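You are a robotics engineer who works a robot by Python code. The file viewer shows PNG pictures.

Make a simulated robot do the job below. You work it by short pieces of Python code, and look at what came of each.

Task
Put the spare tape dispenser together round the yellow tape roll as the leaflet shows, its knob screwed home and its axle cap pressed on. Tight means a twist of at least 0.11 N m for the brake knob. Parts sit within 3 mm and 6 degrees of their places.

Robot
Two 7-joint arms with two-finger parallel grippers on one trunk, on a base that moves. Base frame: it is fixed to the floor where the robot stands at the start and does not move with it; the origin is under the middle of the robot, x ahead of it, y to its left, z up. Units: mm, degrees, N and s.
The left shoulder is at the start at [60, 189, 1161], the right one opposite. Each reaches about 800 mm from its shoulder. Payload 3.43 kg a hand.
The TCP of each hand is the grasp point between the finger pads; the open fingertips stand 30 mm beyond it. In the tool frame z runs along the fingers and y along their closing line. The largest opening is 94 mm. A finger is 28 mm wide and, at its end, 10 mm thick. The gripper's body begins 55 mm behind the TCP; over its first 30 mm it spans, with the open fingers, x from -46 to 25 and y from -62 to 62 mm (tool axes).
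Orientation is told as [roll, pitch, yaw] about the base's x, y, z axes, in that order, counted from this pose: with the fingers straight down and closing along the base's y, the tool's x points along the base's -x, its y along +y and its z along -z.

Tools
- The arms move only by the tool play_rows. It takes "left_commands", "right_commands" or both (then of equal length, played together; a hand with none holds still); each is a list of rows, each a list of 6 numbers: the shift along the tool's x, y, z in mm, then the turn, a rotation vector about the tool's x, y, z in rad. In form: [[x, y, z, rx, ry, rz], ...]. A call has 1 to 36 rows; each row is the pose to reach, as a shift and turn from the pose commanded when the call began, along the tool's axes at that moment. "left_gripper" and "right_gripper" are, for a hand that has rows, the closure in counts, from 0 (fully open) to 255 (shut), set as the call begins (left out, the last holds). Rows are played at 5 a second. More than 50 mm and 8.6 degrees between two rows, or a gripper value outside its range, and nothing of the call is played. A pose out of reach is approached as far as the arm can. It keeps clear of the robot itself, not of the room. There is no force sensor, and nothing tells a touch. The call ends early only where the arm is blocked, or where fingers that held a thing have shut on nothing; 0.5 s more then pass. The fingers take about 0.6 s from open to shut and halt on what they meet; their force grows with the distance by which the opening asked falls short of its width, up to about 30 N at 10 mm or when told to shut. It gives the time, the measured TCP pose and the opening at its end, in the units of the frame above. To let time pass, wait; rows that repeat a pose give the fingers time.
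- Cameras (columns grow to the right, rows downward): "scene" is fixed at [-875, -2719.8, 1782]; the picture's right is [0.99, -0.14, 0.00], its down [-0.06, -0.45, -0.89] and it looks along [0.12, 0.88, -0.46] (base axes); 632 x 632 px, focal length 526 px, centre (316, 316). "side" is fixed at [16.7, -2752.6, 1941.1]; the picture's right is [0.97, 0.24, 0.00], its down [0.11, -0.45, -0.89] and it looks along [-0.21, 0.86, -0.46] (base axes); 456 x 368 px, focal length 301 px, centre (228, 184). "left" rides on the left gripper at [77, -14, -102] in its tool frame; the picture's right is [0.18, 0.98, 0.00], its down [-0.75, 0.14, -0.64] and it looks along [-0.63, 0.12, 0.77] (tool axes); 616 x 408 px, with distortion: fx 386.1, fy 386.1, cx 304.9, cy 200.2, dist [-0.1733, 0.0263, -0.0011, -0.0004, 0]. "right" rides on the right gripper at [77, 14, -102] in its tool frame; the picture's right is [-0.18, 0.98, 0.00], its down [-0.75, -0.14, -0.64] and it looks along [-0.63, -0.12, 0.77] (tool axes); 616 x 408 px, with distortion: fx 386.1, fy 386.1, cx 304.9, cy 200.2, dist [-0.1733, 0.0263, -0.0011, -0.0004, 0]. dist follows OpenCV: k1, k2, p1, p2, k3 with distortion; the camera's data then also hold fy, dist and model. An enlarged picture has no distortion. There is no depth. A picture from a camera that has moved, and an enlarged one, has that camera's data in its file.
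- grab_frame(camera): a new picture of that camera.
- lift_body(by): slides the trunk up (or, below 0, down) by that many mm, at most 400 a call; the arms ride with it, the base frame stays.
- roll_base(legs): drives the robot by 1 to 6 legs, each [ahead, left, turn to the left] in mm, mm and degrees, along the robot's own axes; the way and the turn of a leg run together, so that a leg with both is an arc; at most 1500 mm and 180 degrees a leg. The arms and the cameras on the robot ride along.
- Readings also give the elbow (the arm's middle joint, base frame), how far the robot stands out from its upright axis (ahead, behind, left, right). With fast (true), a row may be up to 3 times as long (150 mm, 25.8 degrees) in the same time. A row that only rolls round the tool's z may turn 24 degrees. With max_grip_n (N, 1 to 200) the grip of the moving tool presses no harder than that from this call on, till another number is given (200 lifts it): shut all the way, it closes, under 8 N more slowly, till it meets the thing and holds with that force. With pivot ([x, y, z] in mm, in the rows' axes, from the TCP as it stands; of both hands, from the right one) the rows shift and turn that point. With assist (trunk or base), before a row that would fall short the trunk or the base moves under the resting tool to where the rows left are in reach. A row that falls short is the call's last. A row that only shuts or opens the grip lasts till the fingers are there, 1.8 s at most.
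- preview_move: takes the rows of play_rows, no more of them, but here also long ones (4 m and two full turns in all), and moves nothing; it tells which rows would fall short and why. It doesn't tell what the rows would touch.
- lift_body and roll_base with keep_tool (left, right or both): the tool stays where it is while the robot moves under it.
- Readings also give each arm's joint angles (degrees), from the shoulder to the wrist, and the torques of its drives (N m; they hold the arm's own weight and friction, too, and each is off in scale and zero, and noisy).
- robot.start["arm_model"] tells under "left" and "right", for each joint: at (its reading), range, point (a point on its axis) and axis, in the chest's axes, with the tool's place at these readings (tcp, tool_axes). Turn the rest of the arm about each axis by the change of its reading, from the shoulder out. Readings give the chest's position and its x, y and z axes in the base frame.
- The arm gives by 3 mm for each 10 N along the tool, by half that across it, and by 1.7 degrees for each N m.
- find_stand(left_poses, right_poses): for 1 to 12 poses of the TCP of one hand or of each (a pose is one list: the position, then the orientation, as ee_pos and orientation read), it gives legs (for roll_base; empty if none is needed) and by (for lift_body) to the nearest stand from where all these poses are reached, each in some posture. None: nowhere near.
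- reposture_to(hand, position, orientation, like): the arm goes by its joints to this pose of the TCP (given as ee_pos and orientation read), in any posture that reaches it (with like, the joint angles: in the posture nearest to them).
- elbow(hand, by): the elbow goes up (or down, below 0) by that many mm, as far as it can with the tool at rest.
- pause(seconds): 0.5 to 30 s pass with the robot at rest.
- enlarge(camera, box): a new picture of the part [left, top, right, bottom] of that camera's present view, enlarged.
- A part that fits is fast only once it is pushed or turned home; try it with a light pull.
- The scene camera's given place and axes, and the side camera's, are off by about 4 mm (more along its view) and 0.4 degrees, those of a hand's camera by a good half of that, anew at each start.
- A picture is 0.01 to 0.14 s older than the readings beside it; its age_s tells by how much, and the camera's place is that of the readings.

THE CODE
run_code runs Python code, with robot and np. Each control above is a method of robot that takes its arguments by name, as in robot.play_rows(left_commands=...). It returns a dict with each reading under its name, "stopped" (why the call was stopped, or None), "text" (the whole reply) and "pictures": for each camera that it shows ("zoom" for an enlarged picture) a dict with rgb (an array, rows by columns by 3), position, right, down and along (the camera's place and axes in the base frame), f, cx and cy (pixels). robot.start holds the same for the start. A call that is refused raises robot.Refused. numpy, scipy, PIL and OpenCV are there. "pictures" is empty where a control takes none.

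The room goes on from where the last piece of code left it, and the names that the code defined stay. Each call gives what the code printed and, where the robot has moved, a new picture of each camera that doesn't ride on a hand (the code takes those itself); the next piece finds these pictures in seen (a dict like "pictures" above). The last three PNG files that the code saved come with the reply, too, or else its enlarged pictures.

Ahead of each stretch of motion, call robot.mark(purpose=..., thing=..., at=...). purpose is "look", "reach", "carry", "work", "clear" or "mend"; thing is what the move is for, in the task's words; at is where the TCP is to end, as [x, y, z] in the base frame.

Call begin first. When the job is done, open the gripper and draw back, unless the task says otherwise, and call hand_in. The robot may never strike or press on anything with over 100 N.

Request:
begin()

```text
The code runs in /workdir/runs/start0.
time_s: 0.0
left_ee_pos: [277.4, 306.5, 1123.0]
left_orientation: [0.0, 0.0, 0.0]
left_gripper_width: 94.2
left_joint angles: [28.3, -9.8, 12.9, 126.4, 0.0, 50.6, -28.3]
left_joint torques: [0.25, -4.63, -6.01, -4.99, 0.0, 0.02, -0.07]
left_elbow: [74.6, 194.6, 1477.6]
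right_ee_pos: [283.4, -33.5, 1143.5]
right_orientation: [-0.1, 0.1, 0.0]
right_gripper_width: 94.0
right_joint angles: [-34.8, -3.7, 6.2, 122.7, 0.0, 54.7, 34.8]
right_joint torques: [-0.8, -4.71, -6.62, -4.67, 0.01, 0.0, -0.09]
right_elbow: [84.7, -172.1, 1475.6]
trunk travel left (down, up): [-733.0, 257.0]
robot x, y, heading: [-2.9, -0.7, -0.0]
stands out: [337.0, 230.0, 368.0, 279.0]
chest position: [0.1, 0.0, 1160.2]
chest axes: [[1.0, 0.0, -0.0004], [0.0, 1.0, -0.0005], [0.0004, 0.0005, 1.0]]
at 0 s; pictures: scene, side
```

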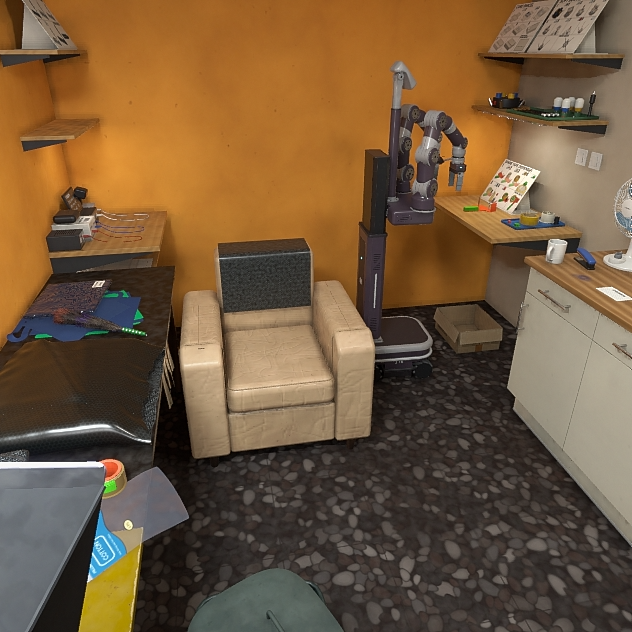

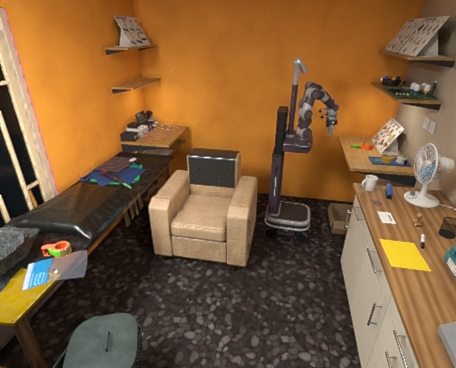

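```python
from PIL import Image
import os, json
print(os.getcwd())
def save(p,name):
    Image.fromarray(p['rgb']).save(name)
r=robot.enlarge(camera="scene",box=[440,140,580,260]); save(r['pictures']['zoom'],'z1.png')
print({k:v for k,v in r['pictures']['zoom'].items() if k!='rgb'})
r=robot.grab_frame(camera="left"); save(r['pictures']['left'],'l0.png'); L0=r['pictures']['left']
print({k:v for k,v in L0.items() if k!='rgb'})
r=robot.grab_frame(camera="right"); save(r['pictures']['right'],'r0.png'); R0=r['pictures']['right']
print(r['text'])
print(robot.start['arm_model'])
```

```text
/workdir/runs/start0
{'position': array([ -875. , -2719.8,  1782. ]), 'right': array([ 0.9902, -0.1397,  0.    ]), 'down': array([-0.0641, -0.4541, -0.8887]), 'along': array([ 0.1242,  0.8799, -0.4586]), 'f': 2375.2, 'cx': -559.8, 'cy': 839.7, 'age_s': 0.014}
{'position': array([ 200.8,  293.1, 1225.6]), 'right': array([-1.852e-01,  9.827e-01,  1.000e-04]), 'down': array([0.7533, 0.1419, 0.6422]), 'along': array([ 0.6311,  0.119 , -0.7665]), 'f': 386.1, 'cx': 304.9, 'cy': 200.2, 'fy': 386.1, 'dist': array([-0.1733,  0.0263, -0.0011, -0.0004,  0.    ]), 'model': 'radial', 'age_s': 0.028}
taken
{'left': {'at': [28.29, -9.84, 12.89, 126.39, -0.01, 50.55, -28.29], 'range': [[-129.0, 129.0], [-18.0, 155.0], [-26.0, 95.0], [2.0, 147.0], [-164.0, 164.0], [-115.0, 55.0], [-172.0, 172.0]], 'point': [[59.6, 188.3, -99.5], [59.6, 188.2, 0.5], [35.6, 175.3, 156.9], [73.5, 195.6, 313.6], [151.8, 237.7, 285.5], [276.9, 305.1, 168.7], [276.9, 305.2, 98.7]], 'axis': [[-0.0004, -0.0005, 1.0], [-0.474, 0.8805, 0.0003], [-0.474, 0.8805, 0.0003], [-0.474, 0.8805, 0.0003], [-0.6802, -0.3664, 0.6348], [-0.4739, 0.8806, 0.0004], [-0.0004, -0.0007, 1.0]], 'slides': [False, False, False, False, False, False, False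], 'tcp': [277.0, 305.3, -36.3], 'tool_axes': [[-1.0, 0.0, -0.0004], [0.0, 1.0, 0.0007], [0.0004, 0.0007, -1.0]]}, 'right': {'at': [-34.77, -3.69, 6.22, 122.73, -0.01, 54.74, 34.77], 'range': [[-129.0, 129.0], [-18.0, 155.0], [-26.0, 95.0], [2.0, 147.0], [-164.0, 164.0], [-115.0, 55.0], [-172.0, 172.0]], 'point': [[59.6, -189.4, -99.7], [59.6, -189.4, 0.3], [51.1, -195.4, 158.7], [85.3, -171.7, 315.8], [159.8, -120.0, 294.3], [283.2, -34.3, 188.2], [283.2, -34.2, 118.2]], 'axis': [[0.0004, 0.0005, -1.0], [-0.5703, 0.8214, 0.0002], [-0.5703, 0.8214, 0.0002], [-0.5703, 0.8214, 0.0002], [0.671, 0.466, -0.5768], [-0.5703, 0.8214, 0.0002], [0.0004, 0.0004, -1.0]], 'slides': [False, False, False, False, False, False, False], 'tcp': [283.3, -34.2, -16.8], 'tool_axes': [[-1.0, -0.0001, -0.0004], [-0.0001, 1.0, 0.0004], [0.0004, 0.0004, -1.0]]}}
at 0 s; pictures: z1.png, l0.png, r0.png
```

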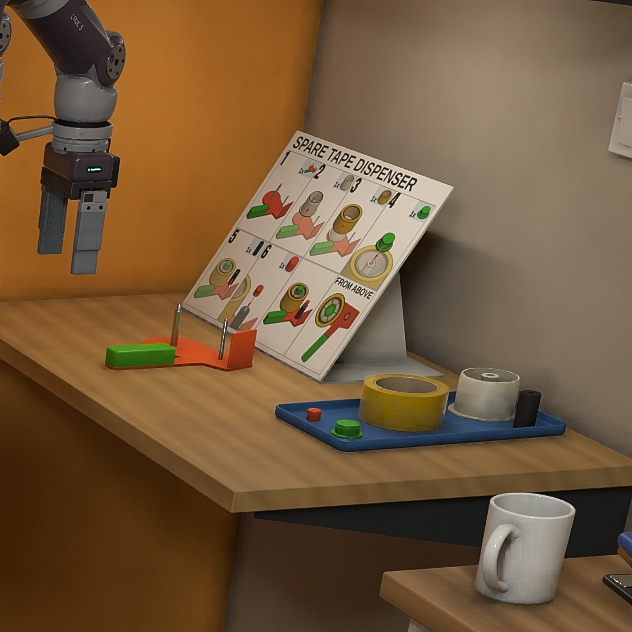

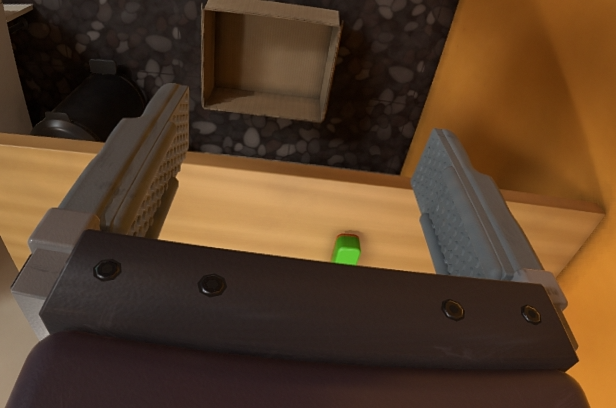

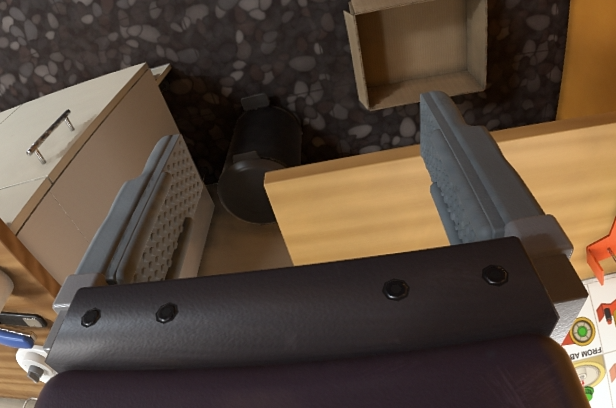

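```python
def zoom(cam,box,name):
    r=robot.enlarge(camera=cam,box=box); p=r['pictures']['zoom']; save(p,name); return p
Zleaf=zoom("scene",[478,157,544,223],'z1.png')
Zframe=zoom("scene",[458,184,502,228],'z2.png')
Ztray=zoom("scene",[498,185,568,255],'z3.png')
```

```text
at 0 s; pictures: z1.png, z2.png, z3.png
```

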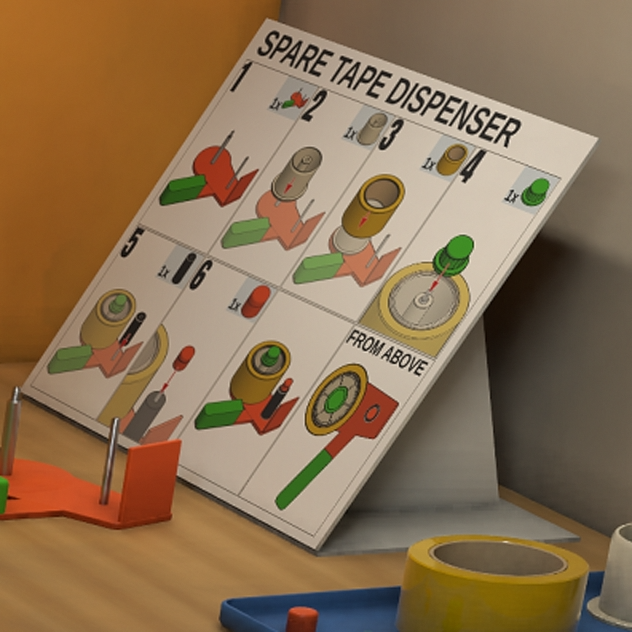

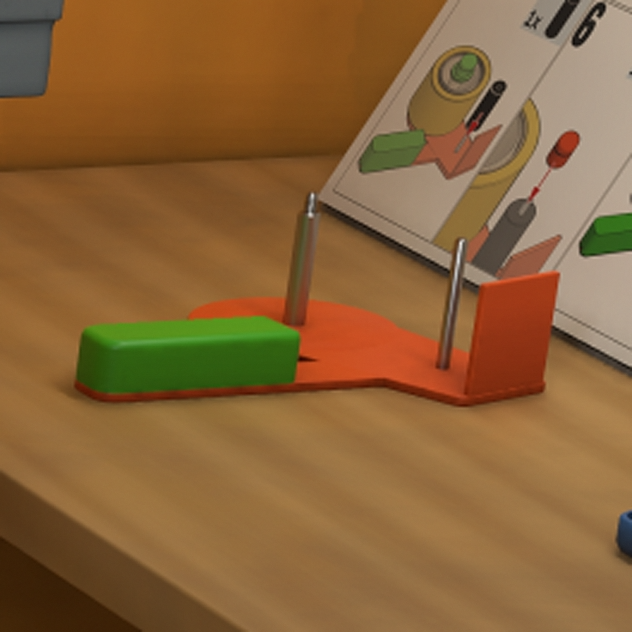

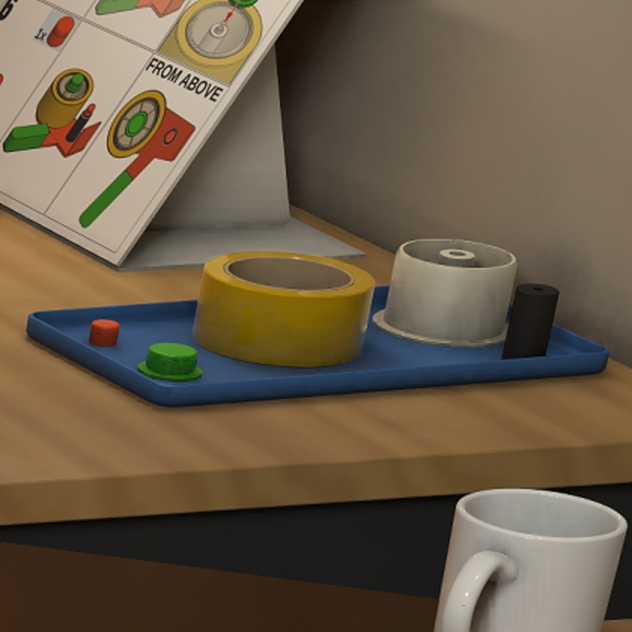

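```python
import cv2
Sframe=zoom("side",[346,132,380,162],'z1.png')
Stray=zoom("side",[365,140,410,180],'z2.png')
for p in (Sframe,Stray): print({k:v for k,v in p.items() if k!='rgb'},p['rgb'].shape)
src=np.float32([[267,19],[597,138],[316,549],[20,397]])
dst=np.float32([[0,0],[1200,0],[1200,900],[0,900]])
H=cv2.getPerspectiveTransform(src,dst)
Image.fromarray(cv2.warpPerspective(Zleaf['rgb'],H,(1200,900),flags=cv2.INTER_CUBIC)).save('z3.png')
```

```text
{'position': array([   16.7, -2752.6,  1941.1]), 'right': array([0.9717, 0.2362, 0.    ]), 'down': array([ 0.1083, -0.4454, -0.8888]), 'along': array([-0.21  ,  0.8636, -0.4584]), 'f': 3697.0, 'cx': -1428.0, 'cy': 637.9, 'age_s': 0.016} (368, 456, 3)
{'position': array([   16.7, -2752.6,  1941.1]), 'right': array([0.9717, 0.2362, 0.    ]), 'down': array([ 0.1083, -0.4454, -0.8888]), 'along': array([-0.21  ,  0.8636, -0.4584]), 'f': 2772.7, 'cx': -1239.4, 'cy': 404.8, 'age_s': 0.016} (368, 456, 3)
at 0 s; pictures: z1.png, z2.png, z3.png
```

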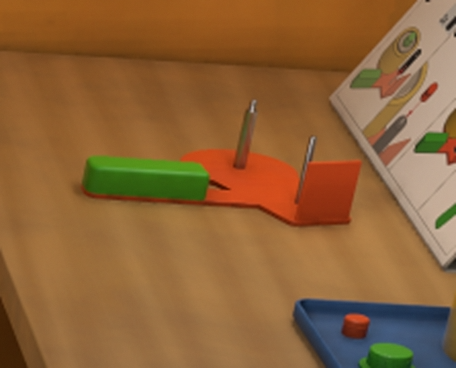

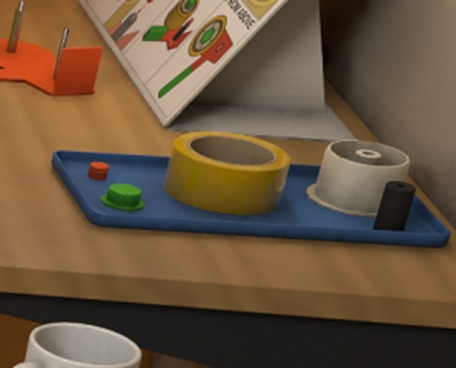

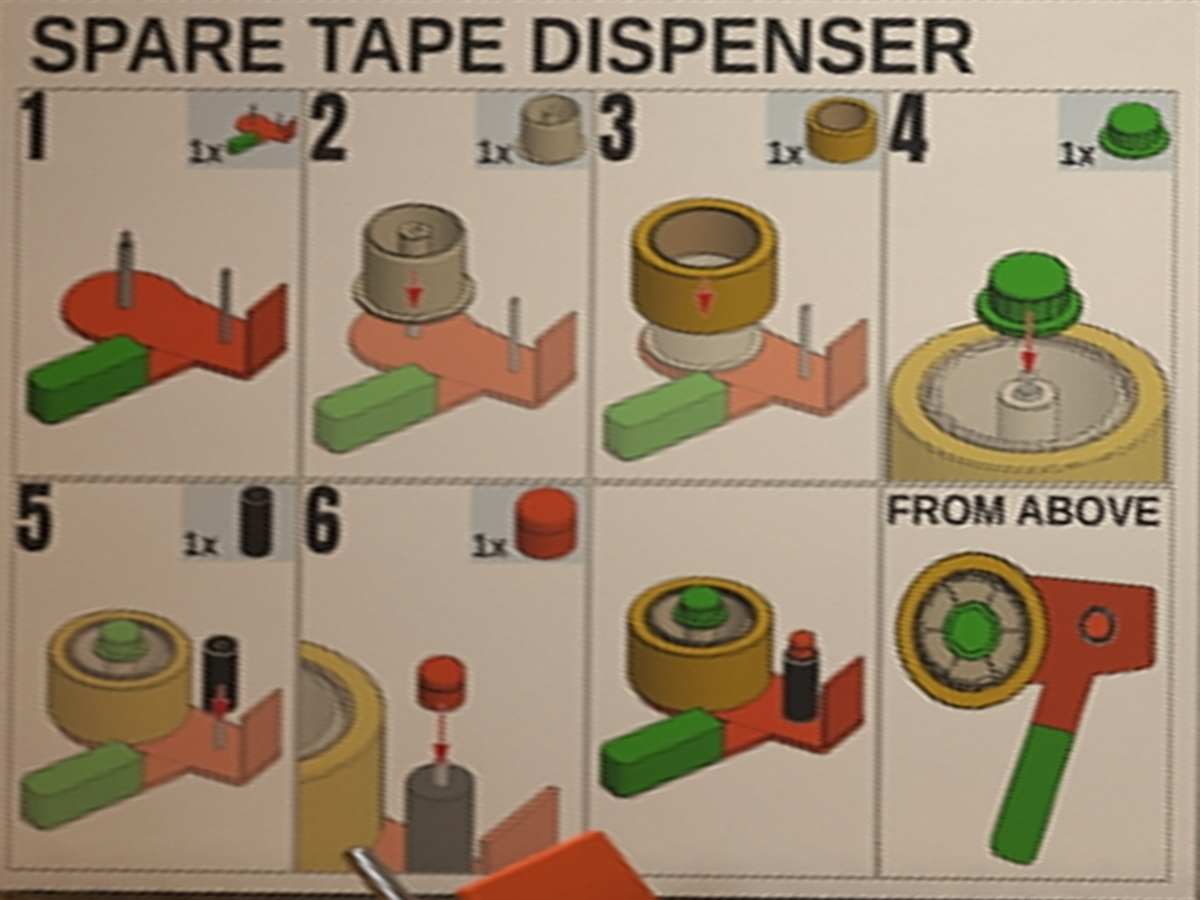

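```python
def ray(p,u,v):
    if 'dist' in p and p.get('dist') is not None:
        K=np.array([[p['f'],0,p['cx']],[0,p.get('fy',p['f']),p['cy']],[0,0,1.]])
        x,y=cv2.undistortPointsIter(np.array([[[u,v]]],float),K,np.array(p['dist'],float),None,None,(3,100,1e-10))[0,0]
    else:
        x=(u-p['cx'])/p['f']; y=(v-p['cy'])/p['f']
    d=np.array(p['along'])+x*np.array(p['right'])+y*np.array(p['down'])
    return np.array(p['position'],float), d/np.linalg.norm(d)
def tri(*obs):
    A=np.zeros((3,3));b=np.zeros(3);rs=[]
    for p,u,v in obs:
        o,d=ray(p,u,v); M=np.eye(3)-np.outer(d,d); A+=M;b+=M@o; rs.append((o,M))
    X=np.linalg.solve(A,b)
    return X.round(1),[round(float(np.linalg.norm(M@(X-o))),2) for o,M in rs]
def onz(p,u,v,z):
    o,d=ray(p,u,v); return o+d*(z-o[2])/d[2]
def proj(p,X):
    X=np.atleast_2d(np.array(X,float))-np.array(p['position'])
    x=X@np.array(p['right']);y=X@np.array(p['down']);z=X@np.array(p['along'])
    x=x/z;y=y/z
    if 'dist' in p and p.get('dist') is not None:
        k1,k2,p1,p2,k3=p['dist'];r2=x*x+y*y;s=1+k1*r2+k2*r2*r2+k3*r2**3
        x,y=x*s+2*p1*x*y+p2*(r2+2*x*x), y*s+p1*(r2+2*y*y)+2*p2*x*y
    return np.stack([p['cx']+p['f']*x,p['cy']+p.get('fy',p['f'])*y],1).squeeze()
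for n,a,b in [('main tip',(312,194),(253,100)),('roller tip',(461,239),(313,137)),('main base',(296,323),(241,166)),('roller base',(443,367),(300,203)),('blade top near',(481,284),(311,163)),('blade top far',(558,272),(360,161)),('blade bot',(466,404),(297,224)),('handle end top',(92,329),(94,160))]:
    print(n,tri((Zframe,*a),(Sframe,*b)))
for n,a,b in [('cap',(104,323),(99,165)),('knob',(172,349),(125,188)),('roll',(288,272),(231,149)),('hub',(456,254),(367,153)),('roller',(537,288),(400,185)),('leaflet corner',(117,266),(165,126)),('tray FL',(30,314),(54,153))]:
    print(n,tri((Ztray,*a),(Stray,*b)))
```

```text
main tip (array([726.5, 647.1, 857.9]), [2.92, 2.92])
roller tip (array([763.2, 563.2, 856.3]), [2.11, 2.11])
main base (array([729.2, 650.2, 795. ]), [3.12, 3.12])
roller base (array([765.5, 566.1, 794.7]), [2.14, 2.14])
blade top near (array([758. , 526.3, 845.2]), [2.04, 2.04])
blade top far (array([797.6, 531.9, 848.1]), [2.34, 2.34])
blade bot (array([756.8, 520.6, 790.8]), [2.58, 2.58])
handle end top (array([591.4, 570.1, 818.4]), [1.93, 1.93])
cap (array([754.6, 249.2, 812.6]), [1.32, 1.32])
knob (array([767. , 177.2, 816.3]), [1.72, 1.72])
roll (array([873. , 232.7, 848.6]), [1.48, 1.48])
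hub (array([1008.6,  255.4,  848.6]), [1.02, 1.02])
roller (array([1018.2,  169.2,  849.1]), [0.55, 0.55])
leaflet corner (array([857.9, 433.4, 795.4]), [1.92, 1.92])
tray FL (array([714.2, 276.7, 812. ]), [0.96, 0.96])
at 0 s; pictures: none, as the robot has not moved
```

```python
Lh=zoom("left",[300,210,400,276],'z1.png')
Rb=zoom("right",[466,200,616,400],'z2.png')
Zt=zoom("scene",[425,185,595,355],'z3.png')
print(Lh['rgb'].shape,Rb['rgb'].shape)
```

```text
(411, 616, 3) (411, 616, 3)
at 0 s; pictures: z1.png, z2.png, z3.png
```

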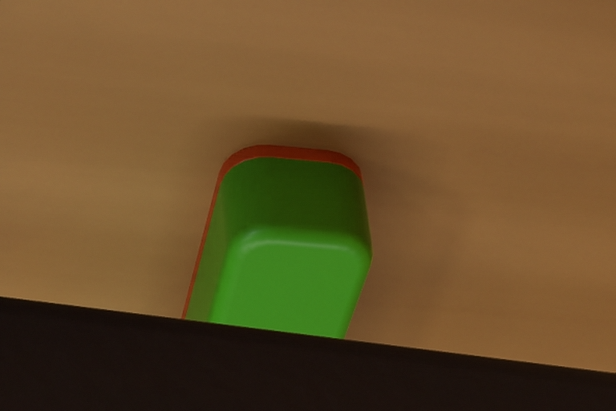

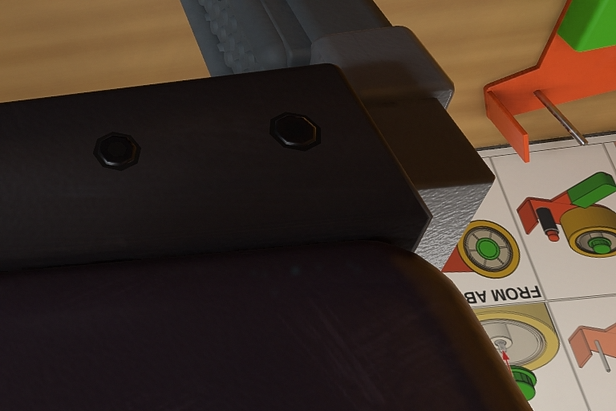

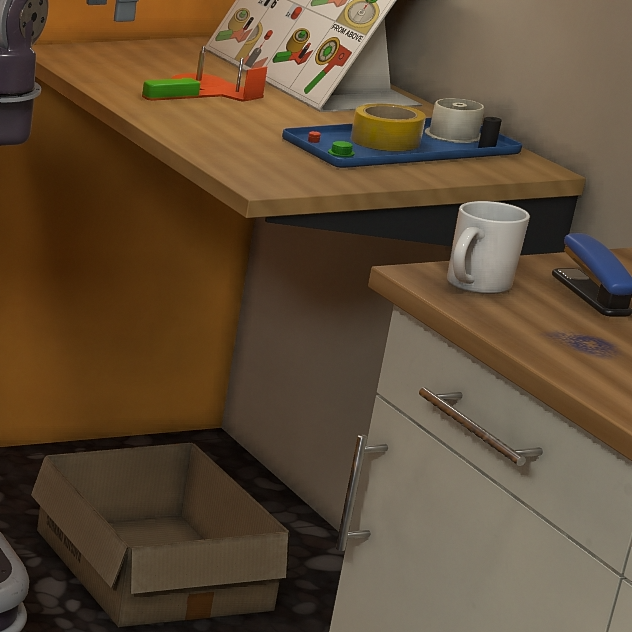

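```python
print('roller tip',tri((Zframe,461,239),(Rb,584,143)), tri((Sframe,313,137),(Rb,584,143)))
print('roller base',tri((Zframe,443,367),(Rb,538,93)), tri((Sframe,300,203),(Rb,538,93)))
print('handle end',tri((Zframe,90,329),(Lh,302,240)), tri((Sframe,90,161),(Lh,302,240)))
print('corner',tri((Zt,248,201),(R0,265,183)))
Rc=zoom("right",[240,150,330,210],'z1.png')
St=zoom("side",[325,125,425,205],'z2.png')
```

```text
roller tip (array([686. , 385.3, 919.4]), [18.41, 18.41]) (array([729.7, 412.2, 910.3]), [2.6, 2.6])
roller base (array([694.7, 395.4, 858.8]), [20.15, 20.15]) (array([732.2, 414.4, 852.1]), [3.1, 3.1])
handle end (array([538.4, 420.3, 872.6]), [18.48, 18.48]) (array([563.9, 422.8, 870.5]), [2.06, 2.06])
corner (array([ 480.3, -121.5,  842. ]), [16.85, 16.85])
at 0 s; pictures: z1.png, z2.png
```

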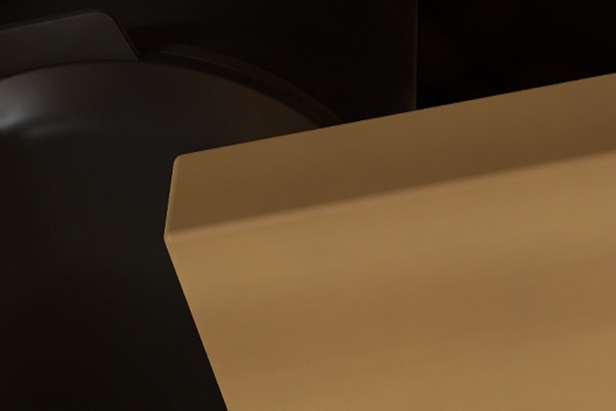

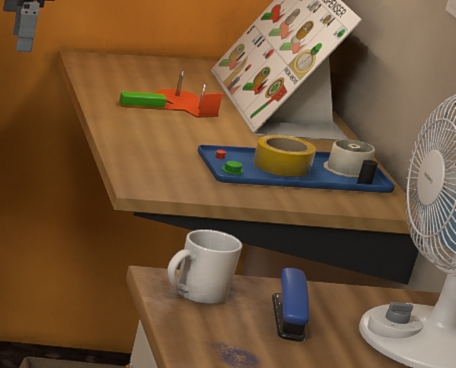

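```python
Zf=zoom("scene",[436,160,476,200],'z1.png')
Sf=zoom("side",[314,112,348,140],'z2.png')
tcpL=np.array(robot.start['left_ee_pos']);tcpR=np.array(robot.start['right_ee_pos'])
print(robot.start.keys())
for p in (Zf,Sf):
    for t in (tcpR,tcpL):
        for s in (-1,1):
            print([proj(p,t+[dx,s*52,-30]).round(0).tolist() for dx in (-14,14)])
```

```text
dict_keys(['stopped', 'text', 'time_s', 'left_ee_pos', 'left_orientation', 'left_gripper_width', 'left_joint angles', 'left_joint torques', 'left_elbow', 'right_ee_pos', 'right_orientation', 'right_gripper_width', 'right_joint angles', 'right_joint torques', 'right_elbow', 'trunk travel left (down, up)', 'robot x, y, heading', 'stands out', 'chest position', 'chest axes', 'pictures', 'arm_model'])
[[403.0, 435.0], [484.0, 432.0]]
[[287.0, 363.0], [365.0, 360.0]]
[[29.0, 271.0], [101.0, 269.0]]
[[-65.0, 211.0], [5.0, 208.0]]
[[193.0, 306.0], [237.0, 309.0]]
[[185.0, 260.0], [228.0, 263.0]]
[[157.0, 192.0], [196.0, 194.0]]
[[151.0, 154.0], [189.0, 156.0]]
at 0 s; pictures: z1.png, z2.png
```

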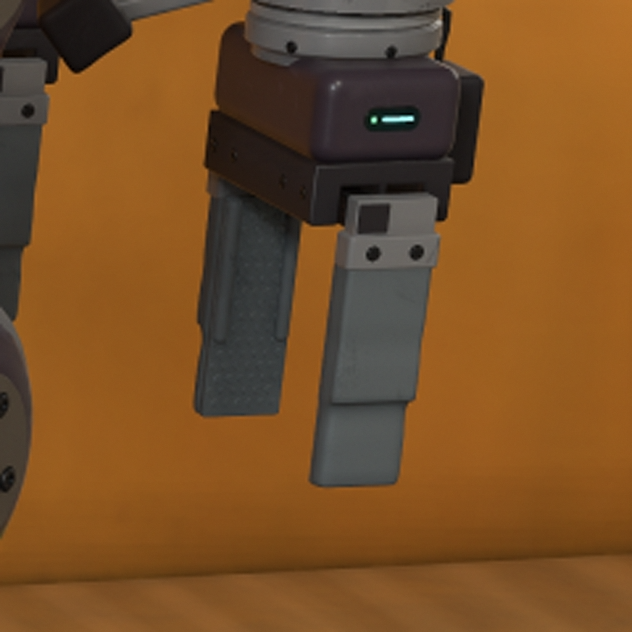

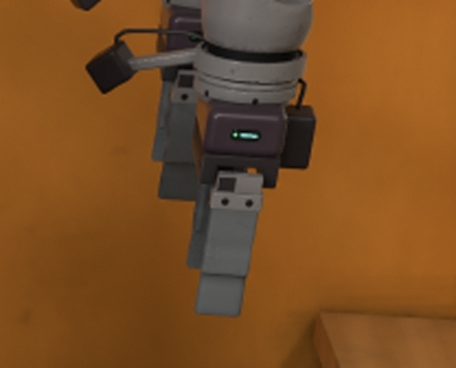

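```python
from scipy.optimize import least_squares
from scipy.spatial.transform import Rotation as Rot
for p in (Zleaf,Zframe,Ztray,Zt,Zf): p['cam']='scene'
for p in (Sframe,Stray,St,Sf): p['cam']='side'
for p in (L0,Lh): p['cam']='left'
for p in (R0,Rb,Rc): p['cam']='right'
CAL={c:np.zeros(6) for c in ('scene','side','left','right')}
def cor(p,cal=None):
    c=(cal or CAL)[p['cam']]
    M=np.stack([p['right'],p['down'],p['along']],1)
    U,_,Vt=np.linalg.svd(M);M=U@Vt
    M2=M@Rot.from_rotvec(np.radians(c[:3])).as_matrix()
    q=dict(p);q['right'],q['down'],q['along']=M2.T;q['position']=np.array(p['position'])+M@c[3:]
    return q
pts={
'main tip':[(Zframe,312,194),(Sframe,253,100)],
'roller tip':[(Zframe,461,239),(Sframe,313,137),(Rb,584,143)],
'main base':[(Zframe,296,323),(Sframe,241,166)],
'roller base':[(Zframe,443,367),(Sframe,300,203),(Rb,538,93)],
'blade top near':[(Zframe,481,284),(Sframe,311,163),(Rb,527,134)],
'blade top far':[(Zframe,558,272),(Sframe,360,161),(Rb,527,162)],
'handle end':[(Zframe,90,329),(Sframe,90,161),(Lh,302,240)],
'corner':[(Zt,248,201),(St,114,197),(Rc,165,238)],
'corner b':[(Zt,247,218),(St,113,210),(Rc,175,156)],
'cap':[(Ztray,104,323),(Stray,99,165)],'knob':[(Ztray,172,349),(Stray,125,188)],'roll':[(Ztray,288,272),(Stray,231,149)],'hub':[(Ztray,456,254),(Stray,367,153)],'roller':[(Ztray,537,288),(Stray,400,185)],
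'leaf BR':[(Ztray,117,266),(Stray,165,126)],'tray FL':[(Ztray,30,314),(Stray,54,153)],
'leaf TR':[(Zleaf,597,138),(St,360,18)],'leaf BL':[(Zleaf,20,397),(St,211,73)],
'table back':[(Zt,585,177),(St,409,221)] }
del pts['table back']
known=[(Zf,313,487,tcpR+[-14,-57,-30]),(Zf,398,484,tcpR+[14,-57,-30]),(Zf,200,416,tcpR+[-14,47,-30]),(Zf,278,414,tcpR+[14,47,-30]),(Sf,196,314,tcpR+[-14,-57,-30]),(Sf,240,316,tcpR+[14,-57,-30]),(Sf,159,197,tcpL+[-14,-57,-30]),(Zf,17,319,tcpL+[14,-57,-30])]
names=list(pts);cams=list(CAL)
def res(x):
    cal={c:x[6*i:6*i+6] for i,c in enumerate(cams)};P=x[24:].reshape(-1,3);r=[]
    for c in cams:
        s=1 if c in('scene','side') else .55
        r+=list(cal[c][:3]/(.4*s))+list(cal[c][3:]/(4*s))
    def e(p,u,v,X):
        o,d=ray(cor(p,cal),u,v);return list(np.cross(d,X-o)/1.0)
    for n,X in zip(names,P):
        for p,u,v in pts[n]: r+=e(p,u,v,X)
    for p,u,v,X in known: r+=e(p,u,v,X)
    return np.array(r)
x0=np.concatenate([np.zeros(24)]+[tri(*pts[n])[0] for n in names])
s=least_squares(res,x0)
cov=np.linalg.inv(s.jac.T@s.jac);sd=np.sqrt(np.diag(cov))
for i,c in enumerate(cams): print(c,s.x[6*i:6*i+6].round(2)); CAL[c]=s.x[6*i:6*i+6]
P0={n:X for n,X in zip(names,s.x[24:].reshape(-1,3))}
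for n,e in zip(names,sd[24:].reshape(-1,3)): print(n,P0[n].round(1),e.round(1))
print(s.cost)
```

```text
scene [ 0.26  0.57  0.09 -1.43 -1.9  -0.89]
side [-0.06  0.   -0.36  2.39 -0.41  0.66]
left [-0.   -0.04  0.01 -0.45  0.03  0.05]
right [ 0.08  0.1   0.   -1.65 -1.61 -3.28]
main tip [691.9 493.  915.8] [2.5 6.4 2.3]
roller tip [727.2 413.7 913.9] [2.  4.2 2. ]
main base [695.  496.6 855.5] [2.5 6.5 2.4]
roller base [729.6 416.  855.4] [2.  4.2 2.1]
blade top near [720.6 374.  904.2] [1.9 3.9 1.9]
blade top far [761.  386.4 905.3] [2. 4. 2.]
handle end [561.  420.5 876.4] [1.5 3.2 1.5]
corner [ 493.  -127.8  849.8] [1.4 2.1 1.4]
corner b [ 495.2 -128.4  822.7] [1.4 2.1 1.4]
cap [723.3 126.3 867.1] [2.4 5.5 2.5]
knob [735.8  59.2 869.8] [2.5 5.4 2.5]
roll [835.6 107.  903.1] [2.7 5.7 2.7]
hub [963.5 123.8 905.4] [3.1 6.1 3.1]
roller [973.7  43.6 904.9] [3.2 6.  3.1]
leaf BR [819.4 293.7 854.5] [2.7 6.1 2.7]
tray FL [684.5 152.8 866.4] [2.3 5.5 2.4]
leaf TR [ 963.5  296.6 1117.1] [3.1 6.4 2.6]
leaf BL [800.3 706.1 849.8] [3.  7.5 2.7]
20.53578089752246
at 0 s; pictures: none, as the robot has not moved
```

```python
def zoom(cam,box,name=None):
    r=robot.enlarge(camera=cam,box=[int(round(b)) for b in box]); p=r['pictures']['zoom']; p['cam']=cam
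    if name: save(p,name)
    return p
Zb=zoom("scene",[340,230,520,410],'z1.png')
Sb=zoom("side",[250,165,370,262],'z2.png')
Zs=zoom("scene",[350,40,632,322],'z3.png')
```

```text
at 0 s; pictures: z1.png, z2.png, z3.png
```

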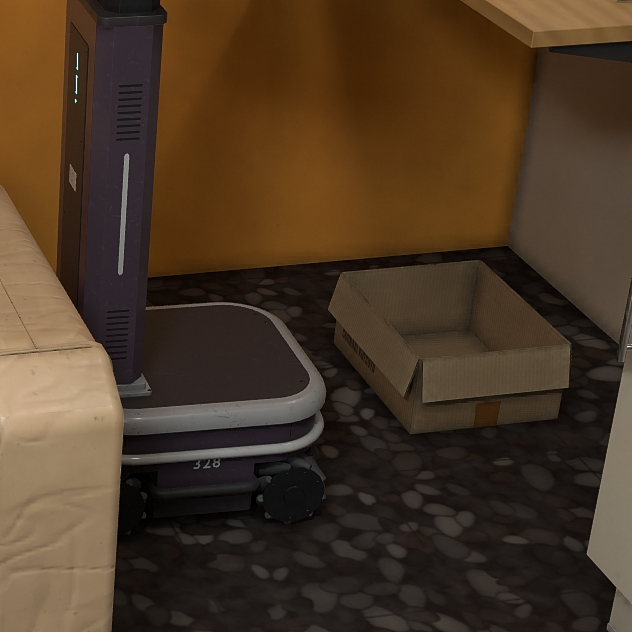

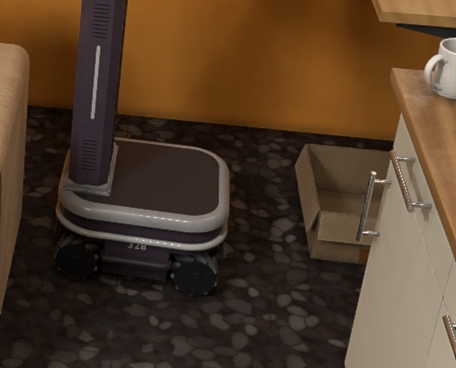

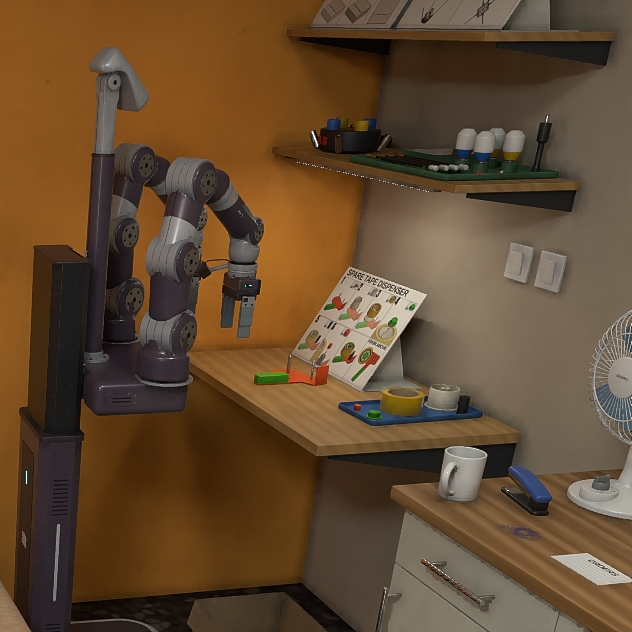

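```python
def onplane(p,u,v,ax,val):
    o,d=ray(cor(p),u,v); return (o+d*(val-o[ax])/d[ax]).round(0)
print('box',onplane(Zb,412,434,2,0),onplane(Zb,558,418,2,0),onplane(Zb,334,343,2,0),onplane(Sb,309,259,2,0))
print('flap',tri((cor(Zb),329,308),(cor(Sb),295,165)),tri((cor(Zb),342,272),(cor(Sb),306,144)))
print('room corner',onplane(Zb,508,246,2,0))
print('wheels',onplane(Sb,196,294,2,0),onplane(Sb,76,278,2,0))
print('bumper',[onplane(Sb,u,v,2,200) for u,v in [(230,215),(205,249),(55,212),(130,245)]])
print('table back',onplane(Zs,520,433,2,850),onplane(Zs,191,352,2,850))
print('shelf',onplane(Zs,578,190,0,1060))
y=onplane(Zs,578,190,0,1060)[1]
print(onplane(Zs,452,193,1,y),onplane(Zs,272,153,2,onplane(Zs,578,190,0,1060)[2]))
print('chest',onplane(Zs,186,410,1,-240),onplane(Zs,193,380,1,-200),onplane(Zs,97,415,1,-250))
print('cab',onplane(Zb,588,551,2,100),tri((cor(Zt),371,267),(cor(St),128,266)))
AM=robot.start['arm_model']
def fk(h,q,allp=False):
    m=AM[h];R=np.eye(3);t=np.zeros(3);ps=[]
    for i in range(7):
        a=np.array(m['axis'][i]);a=a/np.linalg.norm(a);p=np.array(m['point'][i])
        ps.append(R@p+t)
        Ri=Rot.from_rotvec(a*np.radians(q[i]-m['at'][i])).as_matrix()
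        t=t+R@(p-Ri@p);R=R@Ri
    out=(R@np.array(m['tcp'])+t,R@np.array(m['tool_axes']).T)
    return out+(ps,) if allp else out
R_0=np.diag([-1.,1,-1])
def Rm(o): return Rot.from_euler('xyz',o,degrees=True).as_matrix()@R_0
def eul(R): return Rot.from_matrix(R@R_0.T).as_euler('xyz',degrees=True)
def ik(h,pos,R,stand,q0=None):
    x,y,hd,z=stand;Rc=Rot.from_euler('z',hd,degrees=True).as_matrix()
    p=Rc.T@(np.array(pos)-[x,y,z]);Rt=Rc.T@R
    lo,hi=np.array(AM[h]['range']).T
    q0=np.clip(np.array(q0 if q0 is not None else AM[h]['at'],float),lo+1,hi-1)
    def f(q):
        a,B=fk(h,q);return np.r_[a-p,300*Rot.from_matrix(B.T@Rt).as_rotvec(),0.3*((q-(lo+hi)/2)/((hi-lo)/2))**3]
    s=least_squares(f,q0,bounds=(lo,hi),max_nfev=80)
    return s.x.round(0),round(float(np.linalg.norm(s.fun[:6])),1)
```

```text
box [487.  68.   0.] [784.  84.   0.] [468. 433.   0.] [476.  59.   0.]
flap (array([440. , 412.8,  92.1]), [0.29, 0.29]) (array([460.7, 417.9, 167.8]), [1.04, 1.04])
room corner [1020.  821.    0.]
wheels [ 171. -179.    0.] [-151. -189.    0.]
bumper [array([234., -79., 200.]), array([ 173., -252.,  200.]), array([-222., -180.,  200.]), array([ -15., -282.,  200.])]
table back [1049. -103.  850.] [504. 790. 850.]
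shelf [1060.  -85. 1431.]
[ 745.  -85. 1429.] [ 690.  794. 1431.]
chest [ 102. -240.  992.] [ 127. -200. 1049.] [-109. -250.  992.]
cab [ 549. -471.  100.] (array([ 461.7, -535.6,  898.7]), [0.97, 0.97])
at 0 s; pictures: none, as the robot has not moved
```

```python
from PIL import ImageDraw
def overlay(p,curves,name,scale=2,col=None):
    im=Image.fromarray(p['rgb']);im=im.resize((im.width*scale,im.height*scale),Image.BICUBIC);d=ImageDraw.Draw(im)
    cs=['cyan','magenta','lime','red','yellow','white']
    for i,c in enumerate(curves):
        uv=np.atleast_2d(proj(cor(p),c))
        for u,v in (uv+.5)*scale-.5:
            d.ellipse([u-1,v-1,u+1,v+1],fill=col or cs[i%6])
    im.save(name)
def rrect(a,b,r,z,c=(0,0),hd=0):
    P=[]
    for k,(sx,sy) in enumerate([(1,1),(-1,1),(-1,-1),(1,-1)]):
        for t in np.radians(np.linspace(90*k,90*k+90,20)): P.append([sx*(a-r)+r*np.cos(t),sy*(b-r)+r*np.sin(t),z])
    return np.array(P)@Rot.from_euler('z',hd,degrees=True).as_matrix().T+[c[0],c[1],0]
overlay(Sb,[rrect(230,279,130,190,(-3,-1)),rrect(230,279,100,190,(-3,-1))],'z1.png')
overlay(Zb,[rrect(230,279,130,190,(-3,-1)),rrect(230,279,100,190,(-3,-1))],'z2.png')
Rx=zoom("right",[320,0,500,120],'z3.png')
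print(onplane(Zb,406,395,2,92),onplane(Sb,307,229,2,92))
```

```text
[459.  58.  92.] [457.  70.  92.]
at 0 s; pictures: z1.png, z2.png, z3.png
```

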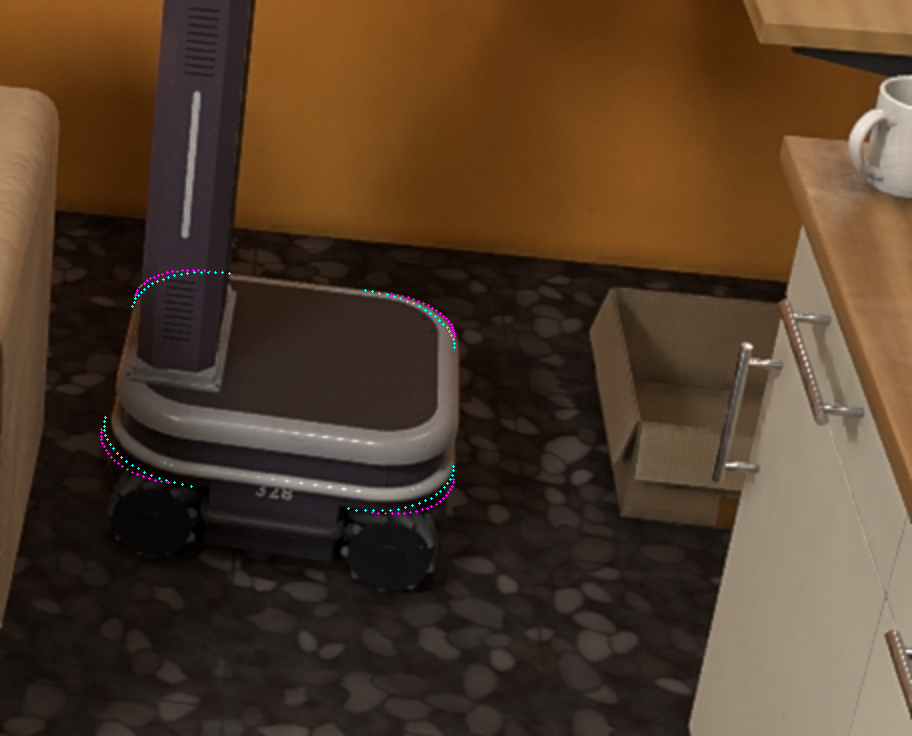

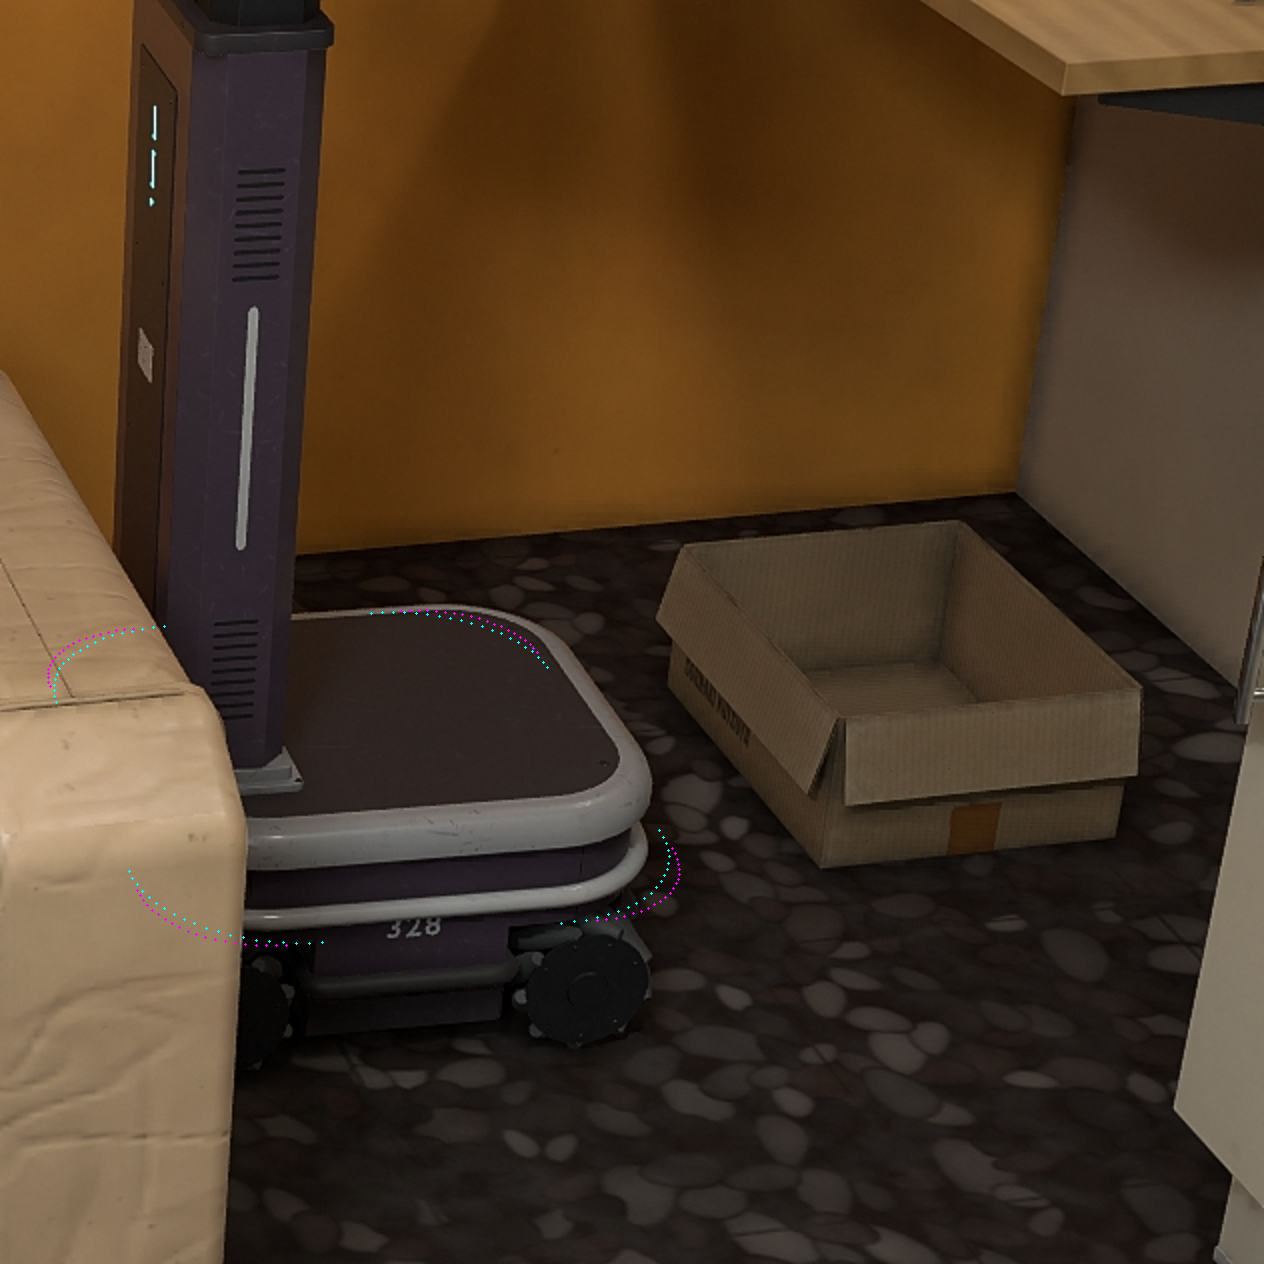

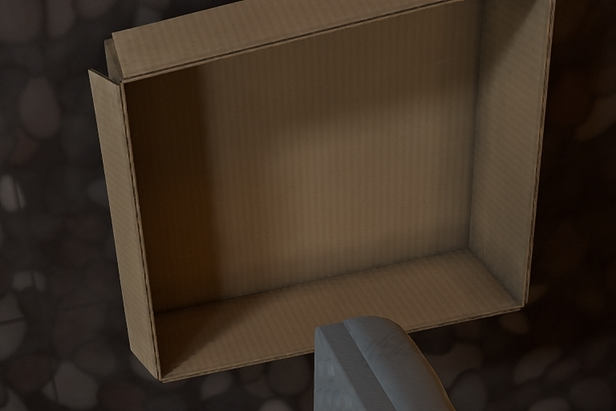

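```python
print(tri((cor(Rx),111,33),(cor(Zb),406,395)))
def width(p,u1,u2,v,X):
    p=cor(p);o,d1=ray(p,u1,v);o,d2=ray(p,u2,v);return round(float(np.linalg.norm(X-o)*np.linalg.norm(d1-d2)),1)
print('roll',width(Ztray,203,376,272,P0['roll']),width(Ztray,223,355,272,P0['roll']),'hub',width(Ztray,400,517,254,P0['hub']),'roller',width(Ztray,516,559,290,P0['roller']),'knob',width(Ztray,148,197,350,P0['knob']),'cap',width(Ztray,91,119,325,P0['cap']))
print(Rm([0,-30,0]).round(2))
for st in [(125,230,45,1160),(125,230,45,1100),(125,200,55,1100)]:
    print(st)
    for n,h,p,o in [('hub','right',[957,124,905],[0,-30,0]),('hub up','right',[950,124,1000],[0,-30,0]),('roller','right',[968,44,905],[0,-30,-8]),('hub on','right',[690,490,905],[0,-30,40]),('roll','right',[792,107,922],[0,0,0]),('roll2','right',[836,152,922],[0,0,0]),('roll2up','right',[836,152,1000],[0,0,0]),('knob','right',[736,59,890],[0,0,0]),('knob on','right',[694,495,940],[0,0,45]),('cap on','right',[728,415,940],[0,0,35]),('handle','left',[590,421,885],[0,-30,3]),('pre','left',[500,421,1000],[0,-30,3])]:
        print(n,ik(h,p,Rm(o),st,[0,40,20,80,0,40,0]))
print(robot.find_stand(right_poses=[[957,124,905,0,-30,0],[968,44,905,0,-30,-8],[694,495,940,0,0,45]],left_poses=[[590,421,885,0,-30,3]])['text'])
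```

```text
(array([458.1,  65. ,  87.7]), [4.33, 4.33])
roll 105.5 80.5 hub 71.2 roller 25.4 knob 29.7 cap 17.4
[[-0.87  0.    0.5 ]
 [ 0.    1.    0.  ]
 [-0.5   0.   -0.87]]
(125, 230, 45, 1160)
hub (array([46., 71.,  7., 47.,  2., 25., -3.]), 0.0)
hub up (array([46., 58.,  7., 54.,  1., 31., -2.]), 0.0)
roller (array([53., 78.,  2., 38., -0., 31., -0.]), 0.0)
hub on (array([  2.,  42.,  25.,  85.,  28.,  -3., -26.]), 0.0)
roll (array([49., 55.,  5., 78., -0., 42., -4.]), 0.0)
roll2 (array([44., 64.,  1., 63., -0., 52.,  2.]), 0.0)
roll2up (array([ 44.,  60., -12.,  76.,  -0.,  55.,   2.]), 11.1)
knob (array([ 55.,  51.,   9.,  91.,  -0.,  30., -10.]), 0.0)
knob on (array([ 3., 61.,  1., 66., -0., 53., -3.]), 0.0)
cap on (array([12., 56.,  3., 74., -0., 48., -2.]), 0.0)
handle (array([-44.,  56.,  10.,  84.,  52.,  -1., -50.]), 0.0)
pre (array([-43.,  26.,  17., 108.,  37.,  -1., -36.]), 0.0)
(125, 230, 45, 1100)
hub (array([46., 64.,  7., 50.,  1., 29., -3.]), 0.0)
hub up (array([46., 54.,  4., 53.,  1., 38., -2.]), 0.0)
roller (array([53., 70.,  3., 42., -0., 35., -0.]), 0.0)
hub on (array([  2.,  38.,  17.,  93., -25.,   3.,  27.]), 0.0)
roll (array([49., 49.,  3., 80., -0., 49., -4.]), 0.0)
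roll2 (array([ 44.,  63., -12.,  74.,  -0.,  55.,   2.]), 5.9)
roll2up (array([ 44.,  52., -12.,  81.,  -0.,  55.,   2.]), 31.0)
knob (array([ 55.,  43.,   7.,  93.,  -0.,  37., -10.]), 0.0)
knob on (array([  3.,  60., -12.,  76.,  -0.,  55.,  -3.]), 8.8)
cap on (array([12., 51.,  1., 74., -0., 55., -2.]), 0.0)
handle (array([-44.,  44.,  17.,  83.,  -8.,   6.,   9.]), 0.0)
pre (array([-43.,  20.,  11., 110.,  -4.,   9.,   5.]), 0.0)
(125, 200, 55, 1100)
hub (array([57., 60.,  9., 56.,  2., 26., -3.]), 0.0)
hub up (array([57., 50.,  6., 59.,  1., 35., -3.]), 0.0)
roller (array([63., 65.,  6., 48.,  0., 31., -1.]), 0.0)
hub on (array([ 11.,  32.,  24.,  91., -38.,   3.,  41.]), 0.0)
roll (array([59., 46.,  3., 84., -0., 47., -4.]), 0.0)
roll2 (array([54., 55., -0., 70., -0., 55.,  1.]), 0.0)
roll2up (array([ 54.,  50., -12.,  83.,  -0.,  55.,   1.]), 24.9)
knob (array([ 66.,  41.,   7.,  97.,  -0.,  35., -11.]), 0.0)
knob on (array([ 12.,  58., -12.,  78.,  -0.,  55.,  -2.]), 3.2)
cap on (array([21., 48.,  2., 78., -0., 52., -1.]), 0.0)
handle (array([-48.,  50.,  15.,  73.,   9.,  12., -13.]), 0.0)
pre (array([-46.,  25.,  10., 102.,  12.,  13., -17.]), 0.0)
legs: None
by: None
at 0 s; pictures: scene, side
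```

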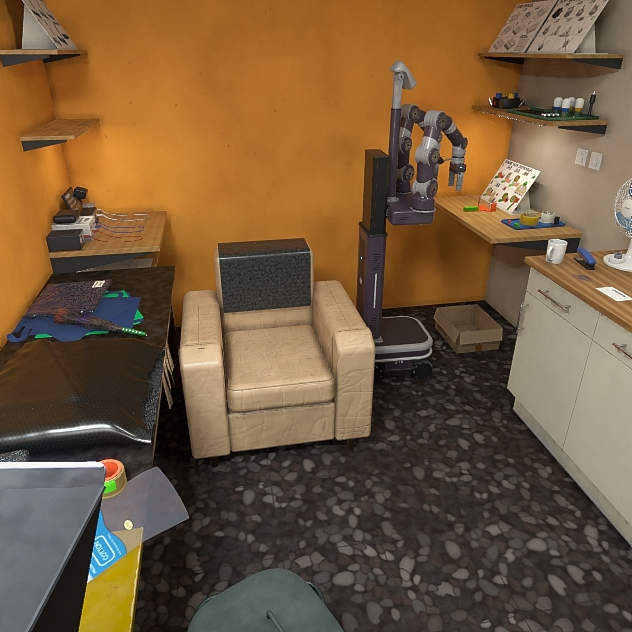

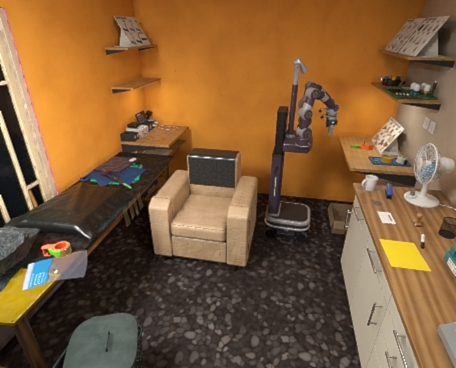

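```python
T=[('hub','right',[957,124,905],[0,-30,0]),('roller','right',[968,44,905],[0,-30,-10]),('roll','right',[792,112,922],[0,0,-8]),('rollup','right',[792,112,970],[0,0,-8]),('roll over','right',[660,465,1005],[0,0,40]),('knob','right',[736,59,890],[0,0,-10]),('knob over','right',[694,495,975],[0,0,45]),('cap over','right',[728,415,975],[0,0,35]),('handle','left',[590,421,885],[0,-30,3]),('pre','left',[500,421,1000],[0,-30,3])]
for st in [(122,240,50,1220),(122,240,60,1220),(122,240,55,1250)]:
    print(st)
    for n,h,p,o in T: print('  ',n,ik(h,p,Rm(o),st,[0,40,20,80,0,40,0]))
```

```text
(122, 240, 50, 1220)
   hub (array([54., 80.,  6., 42.,  6., 22., -9.]), 0.0)
   roller (array([60., 91., -2., 30.,  0., 31., -0.]), 0.0)
   roll (array([56., 62.,  6., 75., -0., 37.,  2.]), 0.0)
   rollup (array([56., 56.,  5., 79., -0., 41.,  2.]), 0.0)
   roll over (array([10., 48.,  5., 87., -0., 40.,  0.]), 0.0)
   knob (array([64., 59., 11., 85., -0., 25., -4.]), 0.0)
   knob over (array([10., 59.,  3., 72., -0., 46., -5.]), 0.0)
   cap over (array([19., 56.,  5., 78., -0., 42., -4.]), 0.0)
   handle (array([-49.,  67.,  10.,  73.,  53.,  -1., -51.]), 0.0)
   pre (array([-49.,  34.,  22., 100.,   7.,  -6.,  -6.]), 0.0)
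(122, 240, 60, 1220)
   hub (array([ 68.,  77.,   8.,  45.,  11.,  20., -17.]), 0.0)
   roller (array([74., 89., -0., 33.,  4., 29., -7.]), 0.0)
   roll (array([70., 61.,  7., 77., -0., 35., -2.]), 0.0)
   rollup (array([70., 55.,  5., 80., -0., 40., -2.]), 0.0)
   roll over (array([22., 43.,  7., 95., -0., 35., -2.]), 0.0)
   knob (array([78., 59., 11., 86., -0., 25., -8.]), 0.0)
   knob over (array([22., 54.,  5., 81., -0., 40., -7.]), 0.0)
   cap over (array([32., 51.,  6., 86., -0., 37., -7.]), 0.0)
   handle (array([-57.,  69.,  16.,  58.,   2.,   7.,  -2.]), 0.0)
   pre (array([-56.,  32.,  33.,  85.,  41.,   1., -42.]), 0.0)
(122, 240, 55, 1250)
   hub (array([ 61.,  85.,   5.,  40.,   8.,  20., -13.]), 0.0)
   roller (array([ 67., 100.,  -7.,  24.,   2.,  32.,  -3.]), 0.0)
   roll (array([63., 65.,  7., 74., -0., 34., -0.]), 0.0)
   rollup (array([63., 59.,  6., 78., -0., 37., -0.]), 0.0)
   roll over (array([16., 49.,  7., 90., -0., 34., -1.]), 0.0)
   knob (array([71., 63., 11., 82., -0., 23., -6.]), 0.0)
   knob over (array([16., 60.,  5., 75., -0., 40., -6.]), 0.0)
   cap over (array([26., 57.,  7., 80., -0., 36., -6.]), 0.0)
   handle (array([-53.,  71.,  18.,  58.,  -7.,   3.,   8.]), 0.0)
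   pre (array([-52.,  37.,  28.,  91.,   1.,  -6.,  -1.]), 0.0)
at 0 s; pictures: none, as the robot has not moved
```

```python
robot.mark(purpose="reach",thing="hub of the spare tape dispenser",at=[312,458,1143])
r=robot.roll_base(legs=[[116,83,27.5]]);print(r['text'])
def grab(cam,name=None):
    r=robot.grab_frame(camera=cam);p=r['pictures'][cam];p['cam']=cam
    if name: save(p,name)
    return p
L1=grab('left','z1.png');R1=grab('right','z2.png')
```

```text
time_s: 2.2
left_ee_pos: [195.0, 506.9, 1123.8]
left_orientation: [-0.1, 0.1, 27.8]
left_gripper_width: 94.2
left_joint angles: [28.3, -9.8, 12.9, 126.4, 0.0, 50.6, -28.3]
left_joint torques: [0.23, -4.56, -6.01, -4.94, -0.01, 0.08, -0.07]
left_elbow: [65.5, 314.7, 1475.8]
right_ee_pos: [358.1, 208.6, 1144.7]
right_orientation: [-0.1, 0.1, 27.9]
right_gripper_width: 94.0
right_joint angles: [-34.8, -3.7, 6.2, 122.7, 0.0, 54.8, 34.8]
right_joint torques: [-0.59, -4.83, -6.54, -4.49, -0.02, -0.02, -0.11]
right_elbow: [246.7, -5.2, 1478.9]
trunk travel left (down, up): [-733.0, 257.0]
robot x, y, heading: [88.1, 105.7, 28.1]
stands out: [338.0, 263.0, 369.0, 279.0]
chest position: [91.9, 105.8, 1160.7]
chest axes: [[0.8844, 0.4666, -0.0007], [-0.4666, 0.8844, -0.0011], [0.0001, 0.0013, 1.0]]
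at 2 s; pictures: scene, side, z1.png, z2.png
```

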